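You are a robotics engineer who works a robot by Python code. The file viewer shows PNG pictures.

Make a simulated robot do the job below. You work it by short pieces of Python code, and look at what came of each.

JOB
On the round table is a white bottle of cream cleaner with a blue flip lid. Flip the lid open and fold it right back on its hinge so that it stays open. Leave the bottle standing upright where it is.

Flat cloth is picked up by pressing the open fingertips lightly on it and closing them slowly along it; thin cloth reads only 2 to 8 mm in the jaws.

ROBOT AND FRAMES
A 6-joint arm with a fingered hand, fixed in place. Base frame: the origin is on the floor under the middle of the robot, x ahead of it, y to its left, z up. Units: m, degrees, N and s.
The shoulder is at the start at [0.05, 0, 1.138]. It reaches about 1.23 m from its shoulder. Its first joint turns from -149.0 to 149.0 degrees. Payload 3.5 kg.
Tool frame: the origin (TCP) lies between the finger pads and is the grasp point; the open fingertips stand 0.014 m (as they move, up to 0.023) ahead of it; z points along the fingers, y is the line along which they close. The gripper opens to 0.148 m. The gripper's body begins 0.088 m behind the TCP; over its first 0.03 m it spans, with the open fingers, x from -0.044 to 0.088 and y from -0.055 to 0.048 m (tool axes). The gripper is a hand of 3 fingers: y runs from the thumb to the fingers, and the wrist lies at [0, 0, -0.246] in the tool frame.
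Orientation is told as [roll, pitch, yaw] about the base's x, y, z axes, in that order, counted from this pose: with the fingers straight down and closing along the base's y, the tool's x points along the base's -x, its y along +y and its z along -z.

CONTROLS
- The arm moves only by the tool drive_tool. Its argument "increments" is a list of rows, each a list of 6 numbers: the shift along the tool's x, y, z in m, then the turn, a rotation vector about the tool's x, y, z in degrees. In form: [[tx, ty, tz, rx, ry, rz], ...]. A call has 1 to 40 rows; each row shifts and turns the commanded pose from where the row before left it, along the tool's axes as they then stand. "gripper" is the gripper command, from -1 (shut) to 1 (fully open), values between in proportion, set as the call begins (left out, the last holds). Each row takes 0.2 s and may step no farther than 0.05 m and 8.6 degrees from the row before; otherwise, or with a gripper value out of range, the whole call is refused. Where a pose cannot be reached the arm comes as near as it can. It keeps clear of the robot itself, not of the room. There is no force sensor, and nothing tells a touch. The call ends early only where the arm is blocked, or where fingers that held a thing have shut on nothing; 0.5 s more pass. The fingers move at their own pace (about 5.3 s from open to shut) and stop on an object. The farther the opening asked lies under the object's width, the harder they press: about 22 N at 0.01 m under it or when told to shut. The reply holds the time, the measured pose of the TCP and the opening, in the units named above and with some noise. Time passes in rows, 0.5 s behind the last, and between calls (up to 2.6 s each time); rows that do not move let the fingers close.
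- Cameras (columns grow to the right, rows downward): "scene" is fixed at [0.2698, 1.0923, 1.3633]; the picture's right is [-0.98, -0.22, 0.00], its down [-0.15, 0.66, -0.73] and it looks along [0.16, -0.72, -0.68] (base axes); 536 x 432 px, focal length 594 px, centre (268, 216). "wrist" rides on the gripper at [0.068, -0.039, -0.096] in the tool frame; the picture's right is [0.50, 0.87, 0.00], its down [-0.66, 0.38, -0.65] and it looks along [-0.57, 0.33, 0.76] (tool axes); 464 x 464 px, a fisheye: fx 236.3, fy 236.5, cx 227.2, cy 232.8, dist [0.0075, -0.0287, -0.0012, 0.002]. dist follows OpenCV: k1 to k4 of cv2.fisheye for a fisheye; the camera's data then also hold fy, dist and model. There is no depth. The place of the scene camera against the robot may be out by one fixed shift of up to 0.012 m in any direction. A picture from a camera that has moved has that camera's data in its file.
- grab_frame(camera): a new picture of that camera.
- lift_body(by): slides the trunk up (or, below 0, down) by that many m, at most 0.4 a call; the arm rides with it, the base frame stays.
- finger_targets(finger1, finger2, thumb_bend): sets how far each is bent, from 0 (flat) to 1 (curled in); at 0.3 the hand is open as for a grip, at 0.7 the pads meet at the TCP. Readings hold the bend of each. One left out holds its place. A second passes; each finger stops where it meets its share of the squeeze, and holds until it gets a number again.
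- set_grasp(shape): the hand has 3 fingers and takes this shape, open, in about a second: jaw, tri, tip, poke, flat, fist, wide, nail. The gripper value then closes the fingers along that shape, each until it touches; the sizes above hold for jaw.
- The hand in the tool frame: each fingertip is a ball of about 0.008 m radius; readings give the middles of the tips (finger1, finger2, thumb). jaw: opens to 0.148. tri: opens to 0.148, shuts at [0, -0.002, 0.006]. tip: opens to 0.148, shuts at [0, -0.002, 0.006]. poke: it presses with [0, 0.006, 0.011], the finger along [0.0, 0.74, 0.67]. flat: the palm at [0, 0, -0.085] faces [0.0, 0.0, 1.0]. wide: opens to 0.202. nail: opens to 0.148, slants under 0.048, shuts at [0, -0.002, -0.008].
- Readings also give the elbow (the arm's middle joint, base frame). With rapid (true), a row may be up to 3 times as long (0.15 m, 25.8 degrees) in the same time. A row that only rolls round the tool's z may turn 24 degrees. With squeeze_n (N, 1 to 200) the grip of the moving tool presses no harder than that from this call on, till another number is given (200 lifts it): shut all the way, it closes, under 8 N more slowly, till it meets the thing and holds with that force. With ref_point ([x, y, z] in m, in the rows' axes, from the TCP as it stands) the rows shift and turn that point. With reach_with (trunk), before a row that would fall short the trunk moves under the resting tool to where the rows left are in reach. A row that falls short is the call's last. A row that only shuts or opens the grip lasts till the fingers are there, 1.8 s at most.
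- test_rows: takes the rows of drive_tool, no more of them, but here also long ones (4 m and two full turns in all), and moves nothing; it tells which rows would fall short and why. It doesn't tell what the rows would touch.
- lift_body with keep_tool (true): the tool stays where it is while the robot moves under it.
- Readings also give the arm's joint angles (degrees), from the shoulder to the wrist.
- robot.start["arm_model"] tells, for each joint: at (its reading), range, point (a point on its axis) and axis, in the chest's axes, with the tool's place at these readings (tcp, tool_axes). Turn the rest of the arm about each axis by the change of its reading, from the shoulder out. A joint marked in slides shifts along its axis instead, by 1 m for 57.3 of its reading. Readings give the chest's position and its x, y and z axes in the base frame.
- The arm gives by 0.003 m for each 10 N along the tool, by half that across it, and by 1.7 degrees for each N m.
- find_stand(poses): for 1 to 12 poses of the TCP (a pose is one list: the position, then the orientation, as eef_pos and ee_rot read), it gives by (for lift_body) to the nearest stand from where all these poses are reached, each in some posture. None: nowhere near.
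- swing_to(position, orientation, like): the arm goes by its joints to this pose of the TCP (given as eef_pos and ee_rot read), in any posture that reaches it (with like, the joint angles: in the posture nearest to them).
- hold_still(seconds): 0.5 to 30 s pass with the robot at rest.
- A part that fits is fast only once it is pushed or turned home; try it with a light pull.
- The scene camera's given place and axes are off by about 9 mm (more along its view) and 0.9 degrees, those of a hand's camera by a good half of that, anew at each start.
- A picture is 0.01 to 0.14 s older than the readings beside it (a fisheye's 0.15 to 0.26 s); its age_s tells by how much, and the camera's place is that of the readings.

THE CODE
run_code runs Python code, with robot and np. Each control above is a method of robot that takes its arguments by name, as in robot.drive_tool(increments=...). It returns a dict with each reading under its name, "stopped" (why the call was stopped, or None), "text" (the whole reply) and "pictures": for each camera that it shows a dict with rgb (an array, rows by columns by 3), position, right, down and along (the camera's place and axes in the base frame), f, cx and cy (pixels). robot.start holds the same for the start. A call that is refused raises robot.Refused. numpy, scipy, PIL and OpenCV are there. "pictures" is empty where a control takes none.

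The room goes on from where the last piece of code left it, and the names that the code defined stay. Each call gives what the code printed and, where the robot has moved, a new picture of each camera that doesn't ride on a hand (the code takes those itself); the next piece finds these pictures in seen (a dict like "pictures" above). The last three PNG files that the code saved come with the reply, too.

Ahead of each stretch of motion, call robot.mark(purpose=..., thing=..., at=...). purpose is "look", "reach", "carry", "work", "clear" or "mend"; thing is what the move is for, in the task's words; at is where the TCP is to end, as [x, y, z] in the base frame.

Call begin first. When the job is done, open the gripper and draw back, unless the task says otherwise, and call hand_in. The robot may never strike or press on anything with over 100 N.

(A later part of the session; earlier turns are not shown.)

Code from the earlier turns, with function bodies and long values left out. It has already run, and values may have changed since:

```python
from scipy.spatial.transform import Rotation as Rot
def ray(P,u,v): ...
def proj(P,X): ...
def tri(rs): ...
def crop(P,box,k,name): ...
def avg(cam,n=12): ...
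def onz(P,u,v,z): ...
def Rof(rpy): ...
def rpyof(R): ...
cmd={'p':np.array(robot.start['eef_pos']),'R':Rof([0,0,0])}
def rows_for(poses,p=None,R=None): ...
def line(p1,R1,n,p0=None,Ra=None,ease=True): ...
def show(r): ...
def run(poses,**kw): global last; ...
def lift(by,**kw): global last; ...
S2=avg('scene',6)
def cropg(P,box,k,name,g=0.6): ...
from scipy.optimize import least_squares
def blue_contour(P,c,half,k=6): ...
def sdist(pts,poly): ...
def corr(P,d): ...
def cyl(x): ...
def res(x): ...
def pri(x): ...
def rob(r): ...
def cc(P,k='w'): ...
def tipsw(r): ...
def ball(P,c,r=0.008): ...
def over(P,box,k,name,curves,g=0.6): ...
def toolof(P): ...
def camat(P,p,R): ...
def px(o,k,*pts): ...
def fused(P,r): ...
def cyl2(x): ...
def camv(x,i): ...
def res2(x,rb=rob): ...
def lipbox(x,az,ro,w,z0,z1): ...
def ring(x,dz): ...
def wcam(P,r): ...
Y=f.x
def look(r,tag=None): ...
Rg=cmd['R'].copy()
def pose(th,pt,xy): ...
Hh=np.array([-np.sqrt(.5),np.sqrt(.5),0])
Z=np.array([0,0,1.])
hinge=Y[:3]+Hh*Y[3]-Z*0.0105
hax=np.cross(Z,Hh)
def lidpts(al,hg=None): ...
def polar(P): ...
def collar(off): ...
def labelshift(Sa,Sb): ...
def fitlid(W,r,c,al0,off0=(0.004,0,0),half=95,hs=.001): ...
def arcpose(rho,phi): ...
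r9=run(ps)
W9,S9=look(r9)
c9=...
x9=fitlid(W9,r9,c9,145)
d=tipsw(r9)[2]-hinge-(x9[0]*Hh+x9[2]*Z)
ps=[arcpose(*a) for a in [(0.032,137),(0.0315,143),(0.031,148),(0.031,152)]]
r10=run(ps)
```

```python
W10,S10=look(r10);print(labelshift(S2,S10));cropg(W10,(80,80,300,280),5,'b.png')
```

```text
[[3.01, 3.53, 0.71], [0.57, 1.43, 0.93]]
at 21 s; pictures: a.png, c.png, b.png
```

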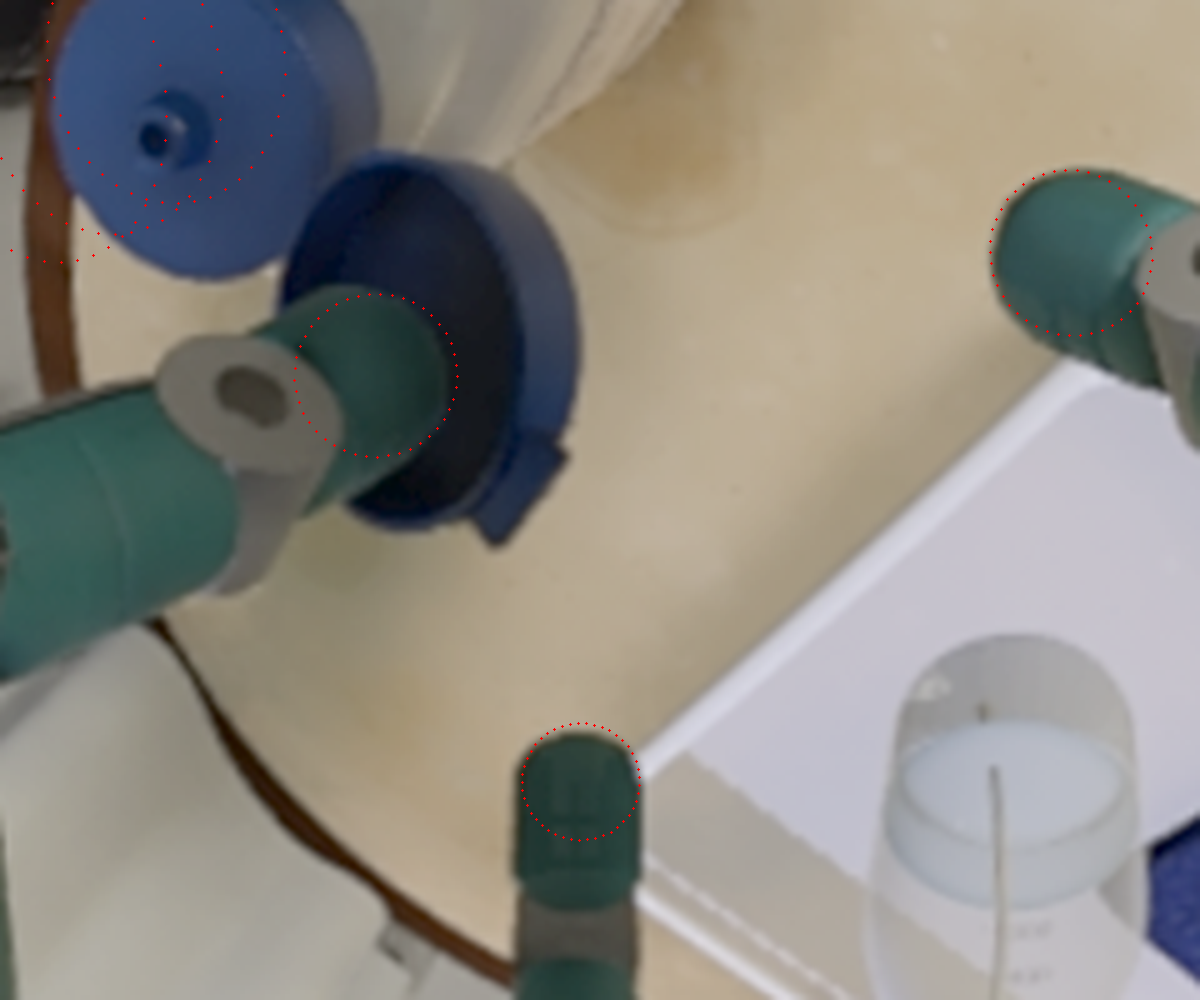

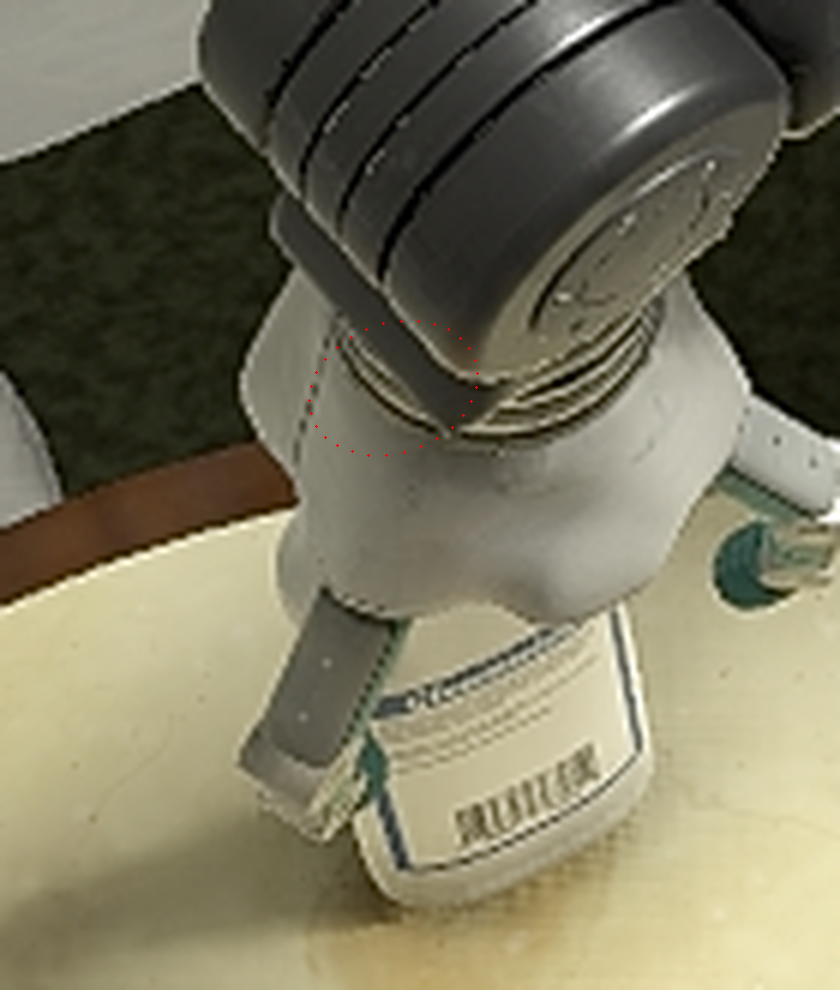

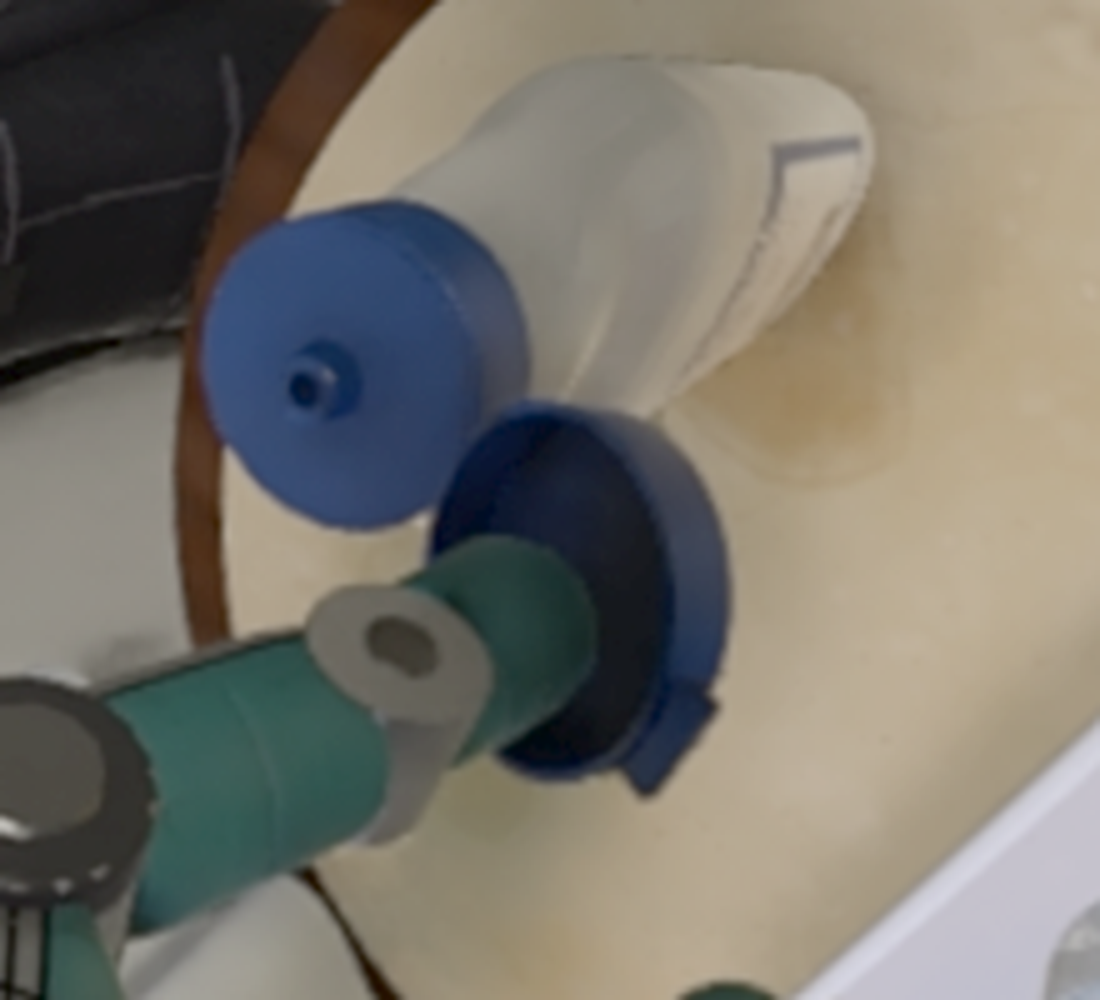

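```python
foot=np.r_[Y[:2],0.50]+0.02*Hh
def fit2(W,r,cc_,cl,rim,lip,al0,t0=0,o0=.004,os=.0015,half=95,name='b.png',ts=10):
    Q=wcam(W,r);c0=proj(Q,hinge+0.01*Hh)[0]
    def parts(x):
        off=x[0]*Hh+x[1]*hax+x[2]*Z;Rt=Rot.from_rotvec(hax*np.radians(x[5]*1000));T=lambda P:Rt.apply(P-foot)+foot+off
        Lp=T(lidpts(x[3]*1000,hinge+x[4]*Hh))
        return [proj(Q,T(collar(0))),proj(Q,Lp[:180]),proj(Q,Lp[180:])]
    def rs(x):
        a,b,c=parts(x);return np.r_[sdist(cc_,a)/.5,sdist(cl,b)/.5,sdist(rim,b[90:])/.5,sdist(lip,c)/.5,x[2]/.001,x[4]/.001,(x[0]-o0)/os,x[5]*1000/ts]
    x=least_squares(rs,np.r_[o0,0,0,al0/1000,0,t0/1000],loss='soft_l1',x_scale=.001).x
    print('off',x[:3].round(4),'angle',round(x[3]*1000,1),'hinge out',round(x[4],4),'lean',round(x[5]*1000,1),'med',np.median(np.abs(rs(x)))*.5)
    b=c0.astype(int);over(W,(b[0]-half,b[1]-half,b[0]+half,b[1]+half),int(480/half),name,parts(x));return x
o=(80,80)
x10=fit2(W10,r10,px(o,5,(203,350),(225,268),(290,218),(390,200),(460,228),(512,295),(529,370),(225,445),(285,508),(360,530)),px(o,5,(650,422),(705,490),(731,580),(722,665)),px(o,5,(432,530),(460,455),(530,402),(600,432),(655,510),(676,600),(662,690),(610,765),(555,780),(505,762)),px(o,5,(719,706),(650,798)),150,3)
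x9=fit2(W9,r9,c9[:11],c9[11:16],px(o,5,(464,520),(485,455),(530,397),(575,378),(615,415),(636,500),(636,570)),c9[16:],140,name='a.png',ts=.1)
```

```text
off [ 0.0164  0.0005 -0.0005] angle 151.4 hinge out 0.0006 lean -1.2 med 0.4790929367891579
off [ 0.0039 -0.0007 -0.0005] angle 136.3 hinge out 0.0004 lean -0.0 med 0.5042874218910143
at 21 s; pictures: b.png, a.png
```

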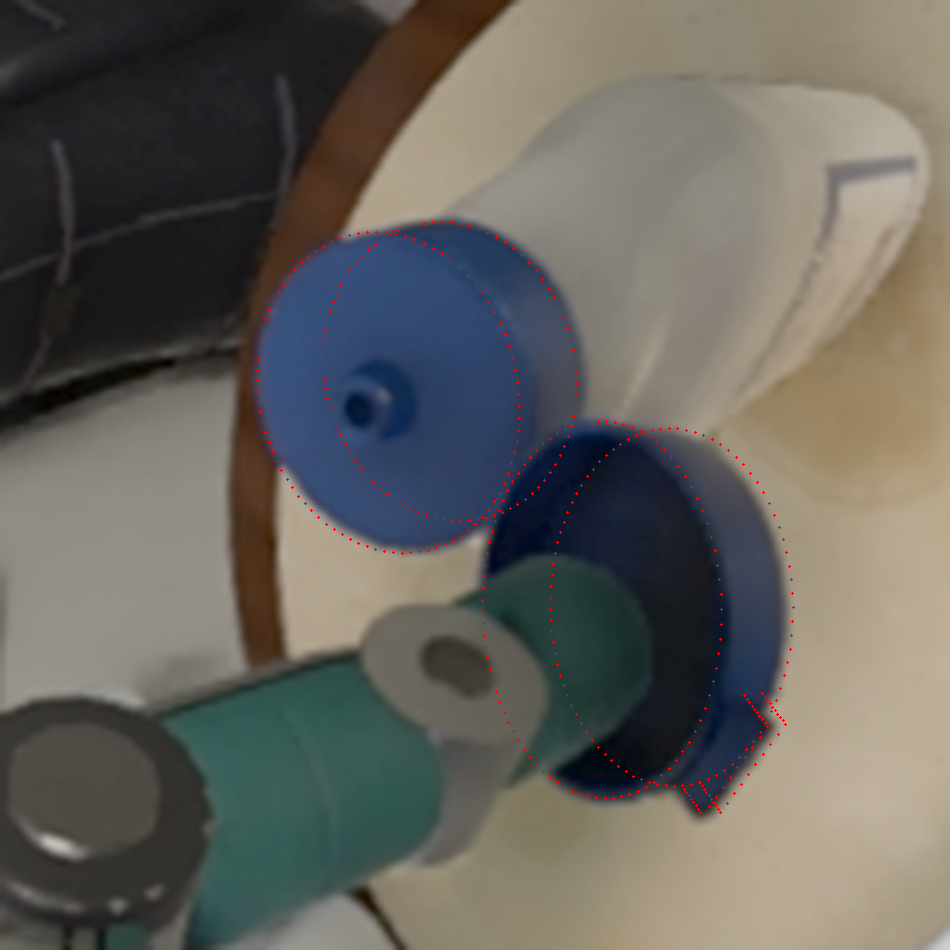

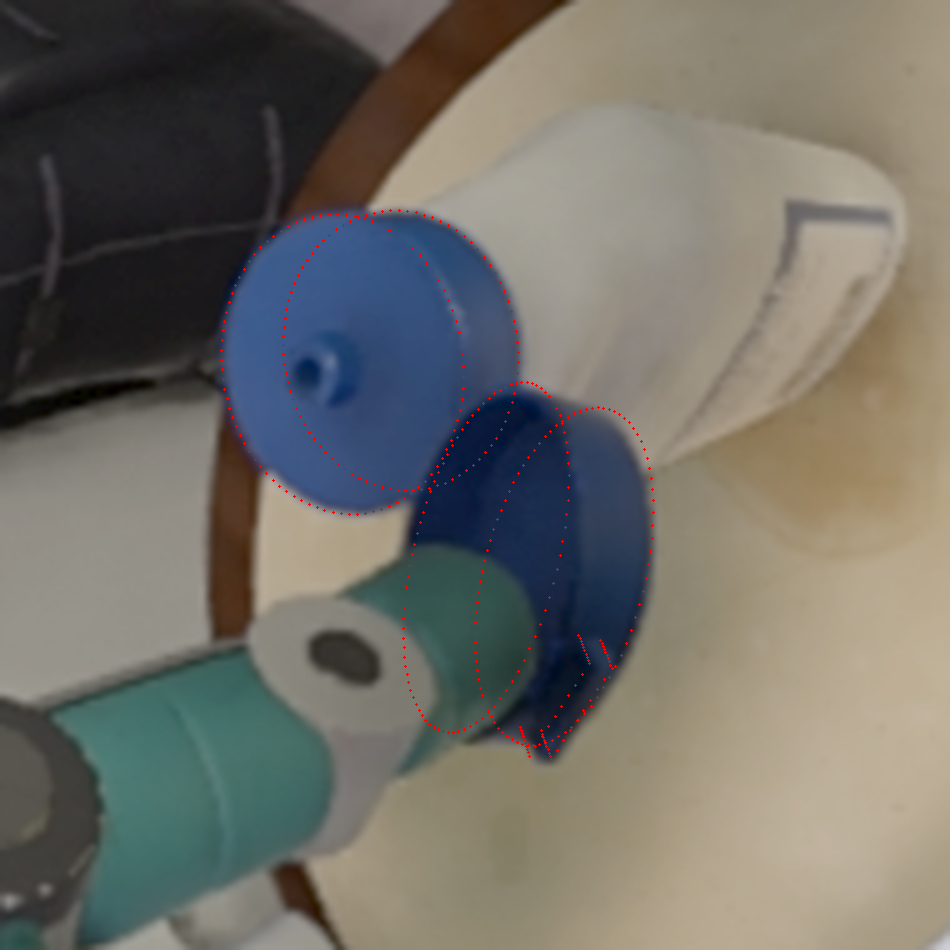

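```python
ps=[arcpose(*a) for a in [(0.031,149),(0.031,146),(0.031,143),(0.031,140),(0.031,136),(0.031,130),(0.032,122)]]
robot.mark(purpose='clear',thing='blue flip lid',at=[float(v) for v in ps[-1][0]])
r11=run(ps)
```

```text
{'stopped': None, 't': 22.8, 'eef_pos': [0.5487, 0.6687, 0.7145], 'ee_rot': [-25.9, -0.1, 45.0], 'width': 0.0549, 'bend': [0.45, 0.45, 0.6], 'fingertips': [[0.0466, 0.0271, 0.0059], [-0.0471, 0.0272, 0.0062], [-0.0001, -0.0253, 0.0064]], 'joint angles': [-60.4, 0.0, 11.8, 12.0, -25.2, -96.5, -76.1], 'chest position': [0.0003, 0.001, 0.9355]}
at 23 s; pictures: scene
```

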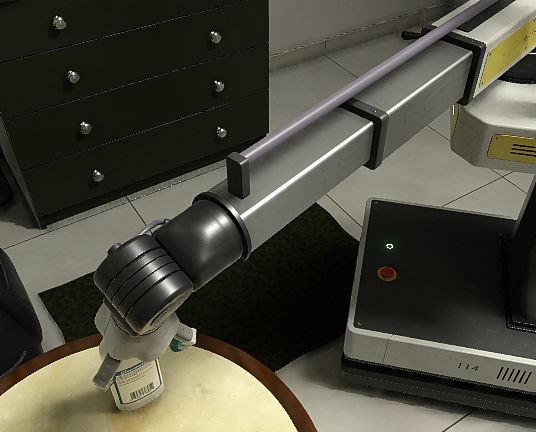

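```python
W11,S11=look(r11);print(labelshift(S2,S11));cropg(W11,(80,80,300,280),5,'b.png')
```

```text
[[0.5, -0.25, 0.75], [-0.13, -0.19, 0.97]]
at 23 s; pictures: a.png, c.png, b.png
```

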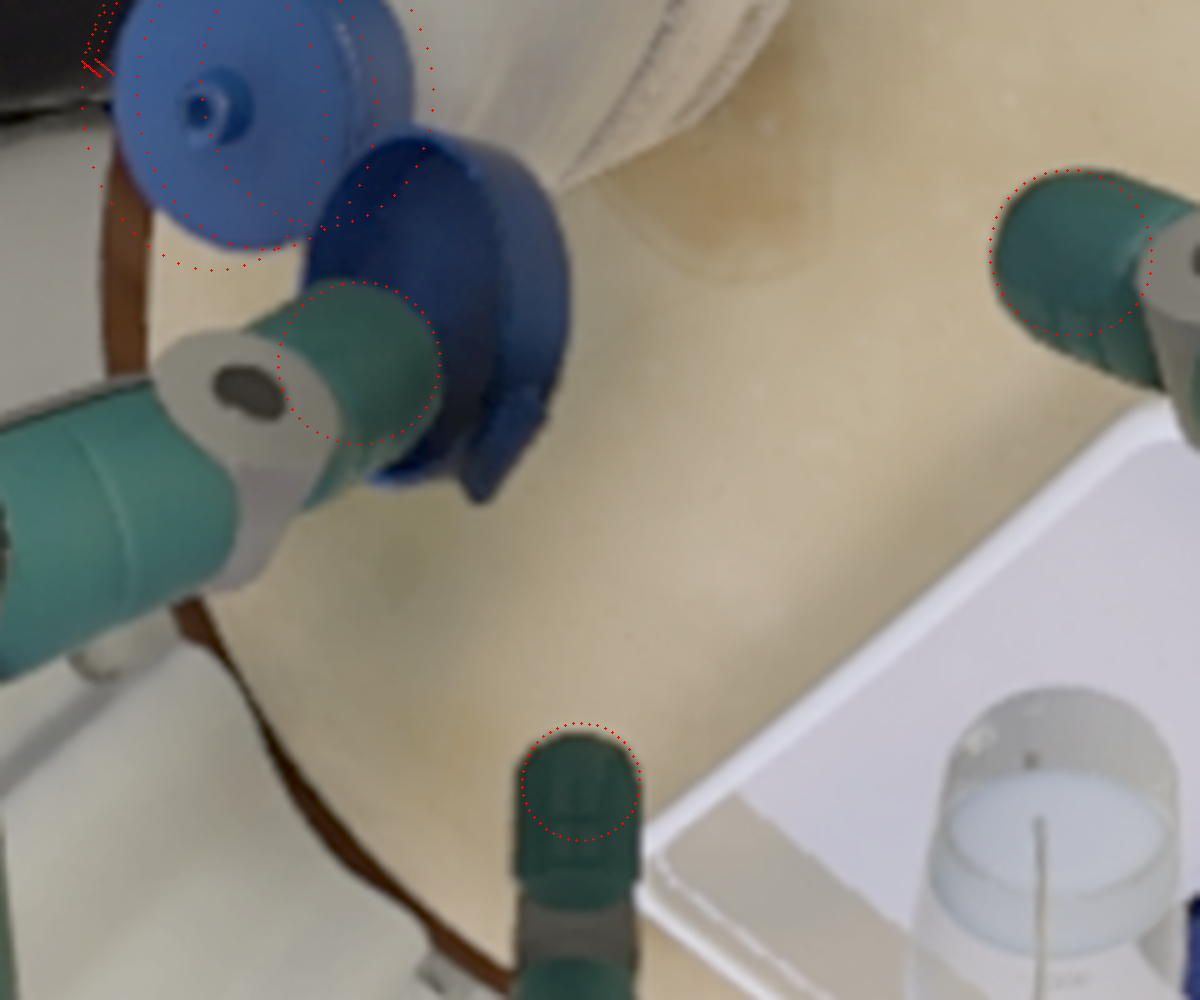

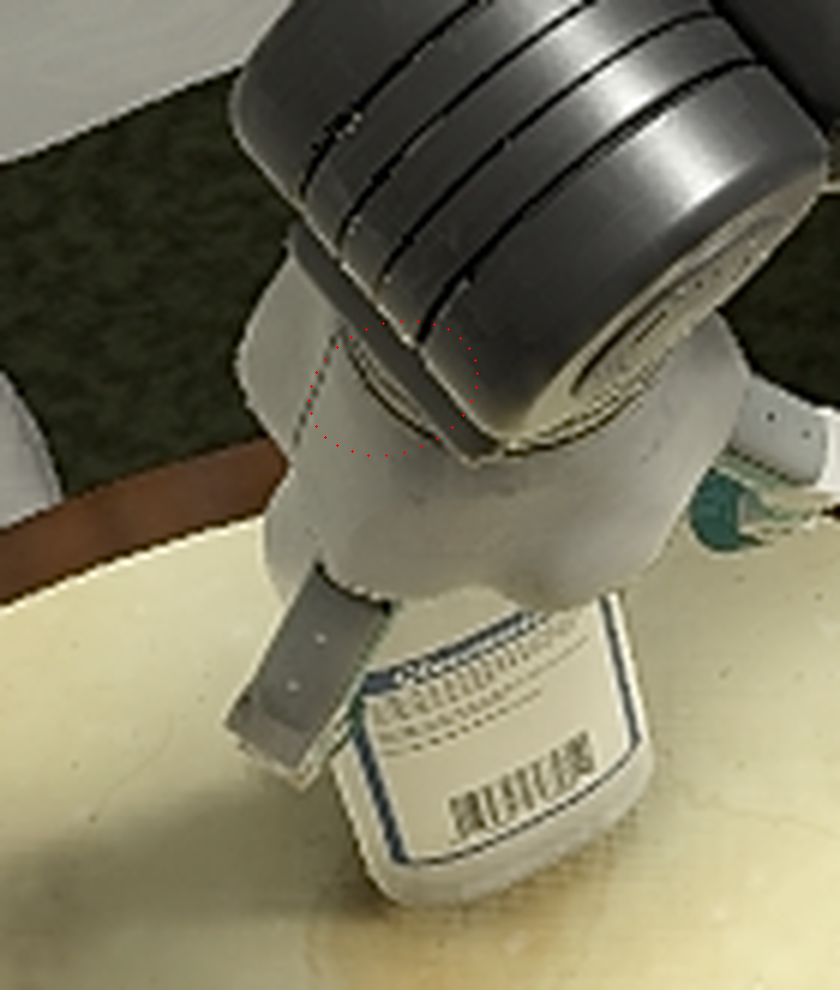

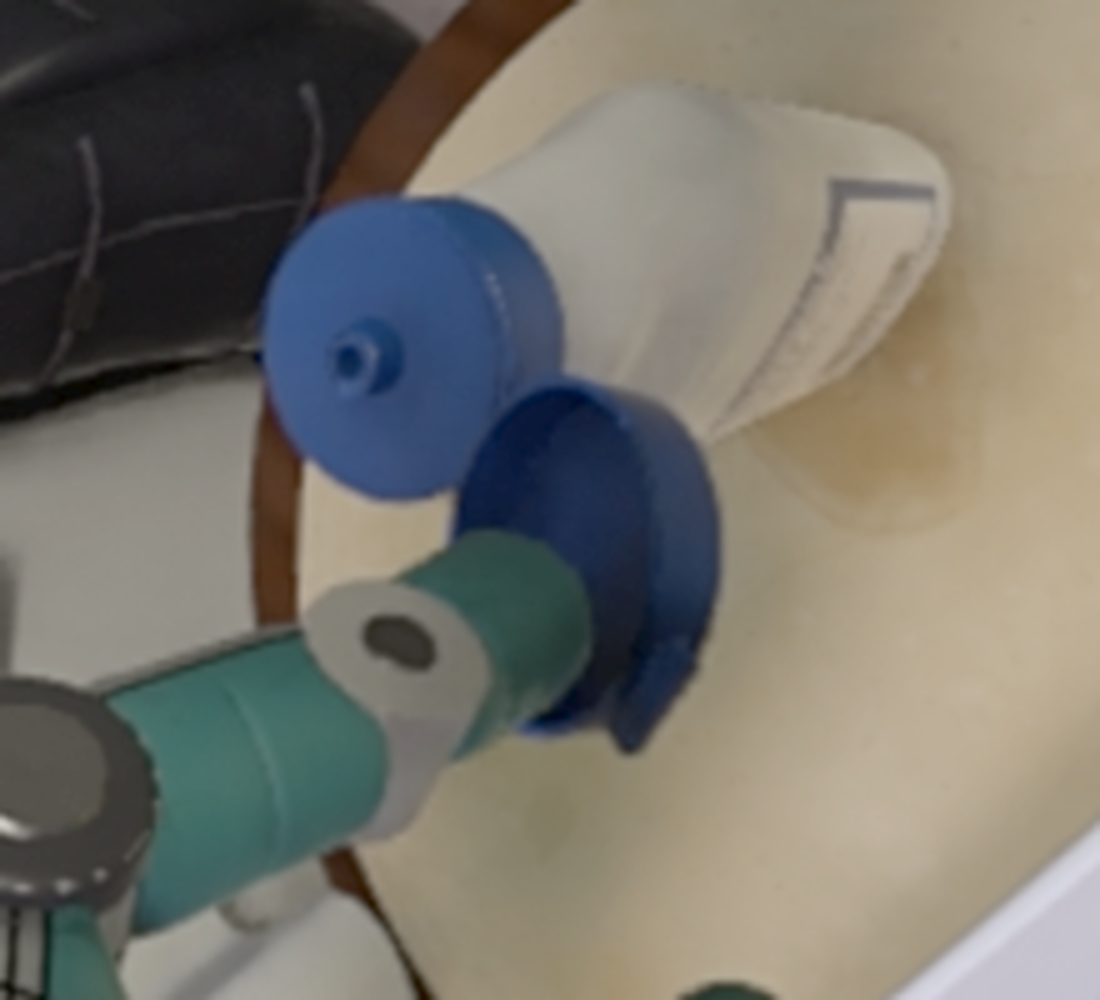

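```python
x11=fit2(W11,r11,px(o,5,(263,340),(280,270),(330,213),(390,196),(460,198),(520,230),(555,285),(565,340),(288,428),(338,482),(402,500)),px(o,5,(640,395),(695,445),(720,520),(716,590)),px(o,5,(453,520),(478,450),(520,398),(570,378),(620,410),(650,490),(652,580),(560,733)),px(o,5,(632,752)),145,o0=0,os=.005,name='a.png',ts=.1)
robot.mark(purpose='clear',thing='bottle of cream cleaner',at=[0.50,0.52,0.81])
r12=lift(0.12)
W12=avg('wrist',6)
wz=(cmd['p']-0.246*cmd['R'][:,2])[2]
r13=run(line(np.array([0.50,0.52,wz-0.246]),Rg,12),gripper=1.0)
```

```text
off [-0.0014 -0.0006  0.0033] angle 146.1 hinge out 0.0006 lean -0.0 med 0.6351258679361038
{'stopped': None, 't': 24.7, 'eef_pos': [0.5493, 0.668, 0.8355], 'ee_rot': [-25.9, -0.1, 45.0], 'width': 0.0549, 'bend': [0.45, 0.45, 0.6], 'fingertips': [[0.0466, 0.0271, 0.0059], [-0.0471, 0.0272, 0.0062], [-0.0001, -0.0253, 0.0064]], 'joint angles': [-60.4, 0.0, 11.8, 12.0, -25.1, -96.5, -76.2], 'chest position': [0.0008, 0.0004, 1.0558]}
{'stopped': None, 't': 27.5, 'eef_pos': [0.5004, 0.52, 0.8094], 'ee_rot': [0.1, 0.0, 45.2], 'width': 0.1476, 'bend': [0.29, 0.3, 0.3], 'fingertips': [[0.0714, 0.0414, 0.0061], [-0.0713, 0.0415, 0.0057], [-0.0008, -0.0825, 0.0063]], 'joint angles': [-49.1, 0.0, 7.0, 7.2, 0.1, -90.1, -86.1], 'chest position': [0.0007, 0.0004, 1.0558]}
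at 27 s; pictures: scene, a.png
```

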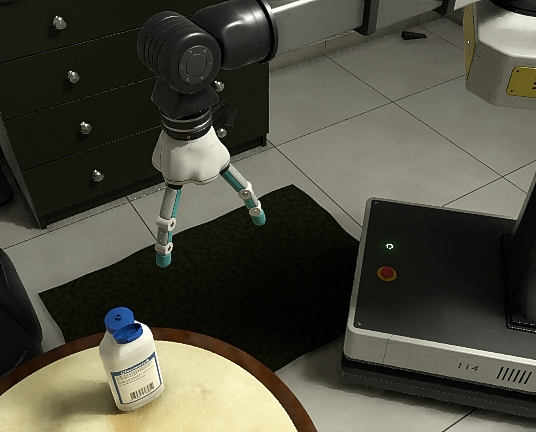

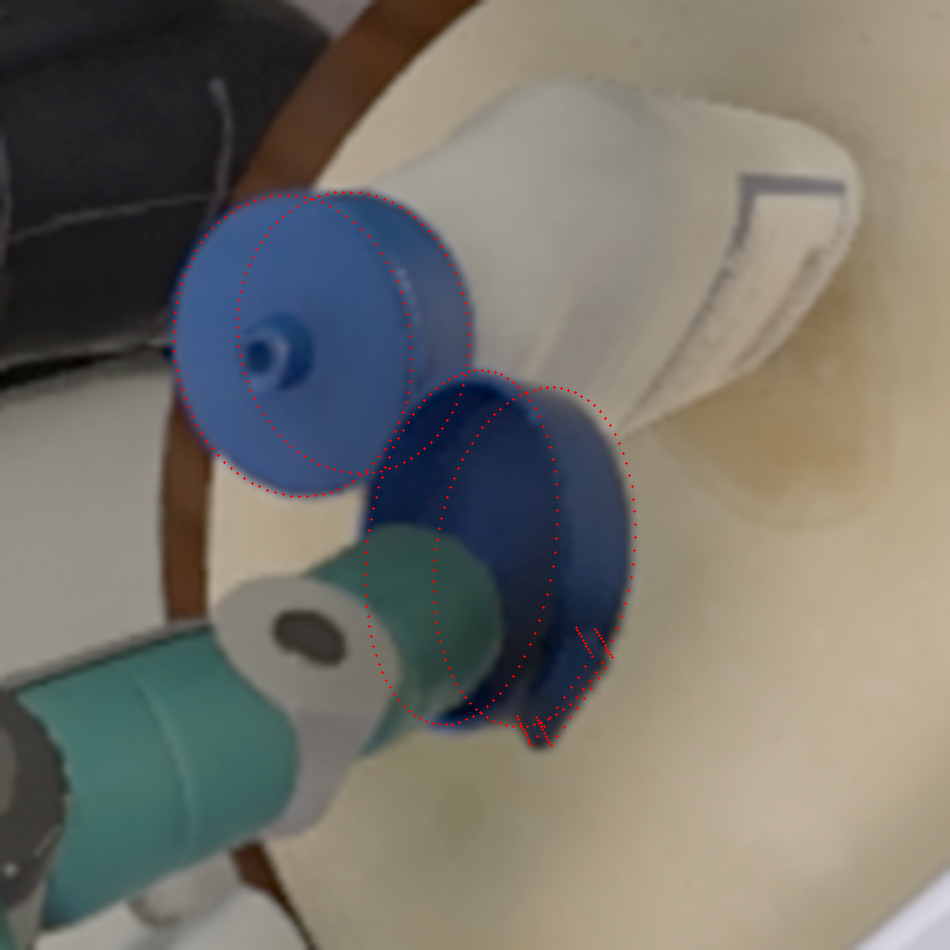

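```python
W13=avg('wrist',12);S13=avg('scene',6);print(labelshift(S2,S13))
Q=corr(S13,Y[11:17]);over(S13,(90,295,160,365),14,'a.png',[proj(Q,lidpts(146))[::2],proj(Q,collar(0))[::3]],g=.8)
cropg(W13,(0,0,464,464),2,'b.png',.8)
```

```text
[[0.05, -0.22, 0.99], [-0.04, -0.27, 0.98]]
at 27 s; pictures: a.png, b.png
```

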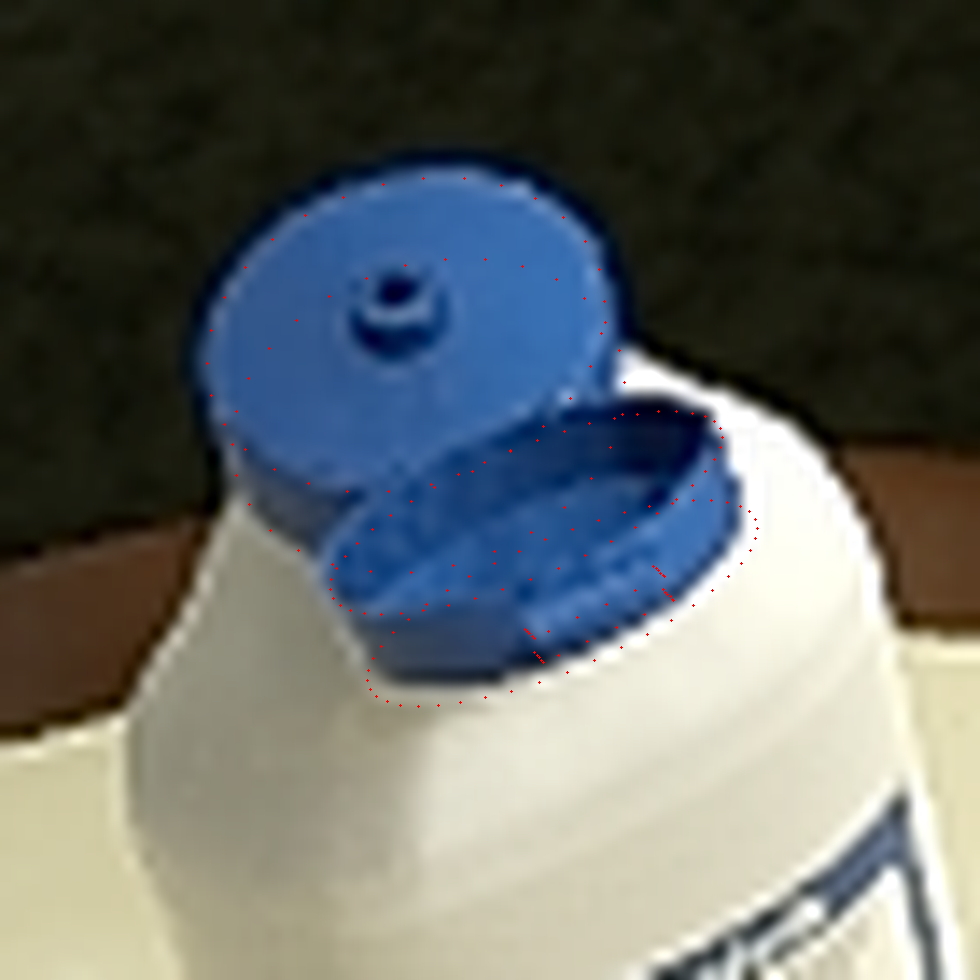

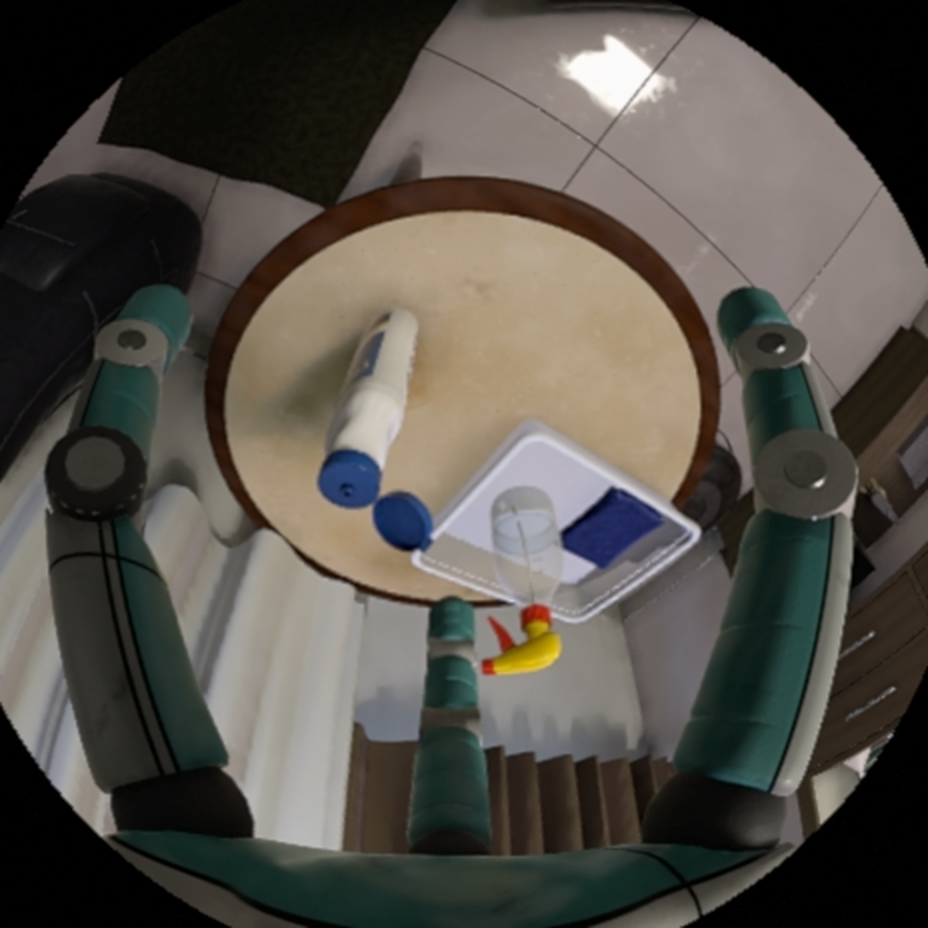

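Request:
hand_in()

```text
Handed in.
```

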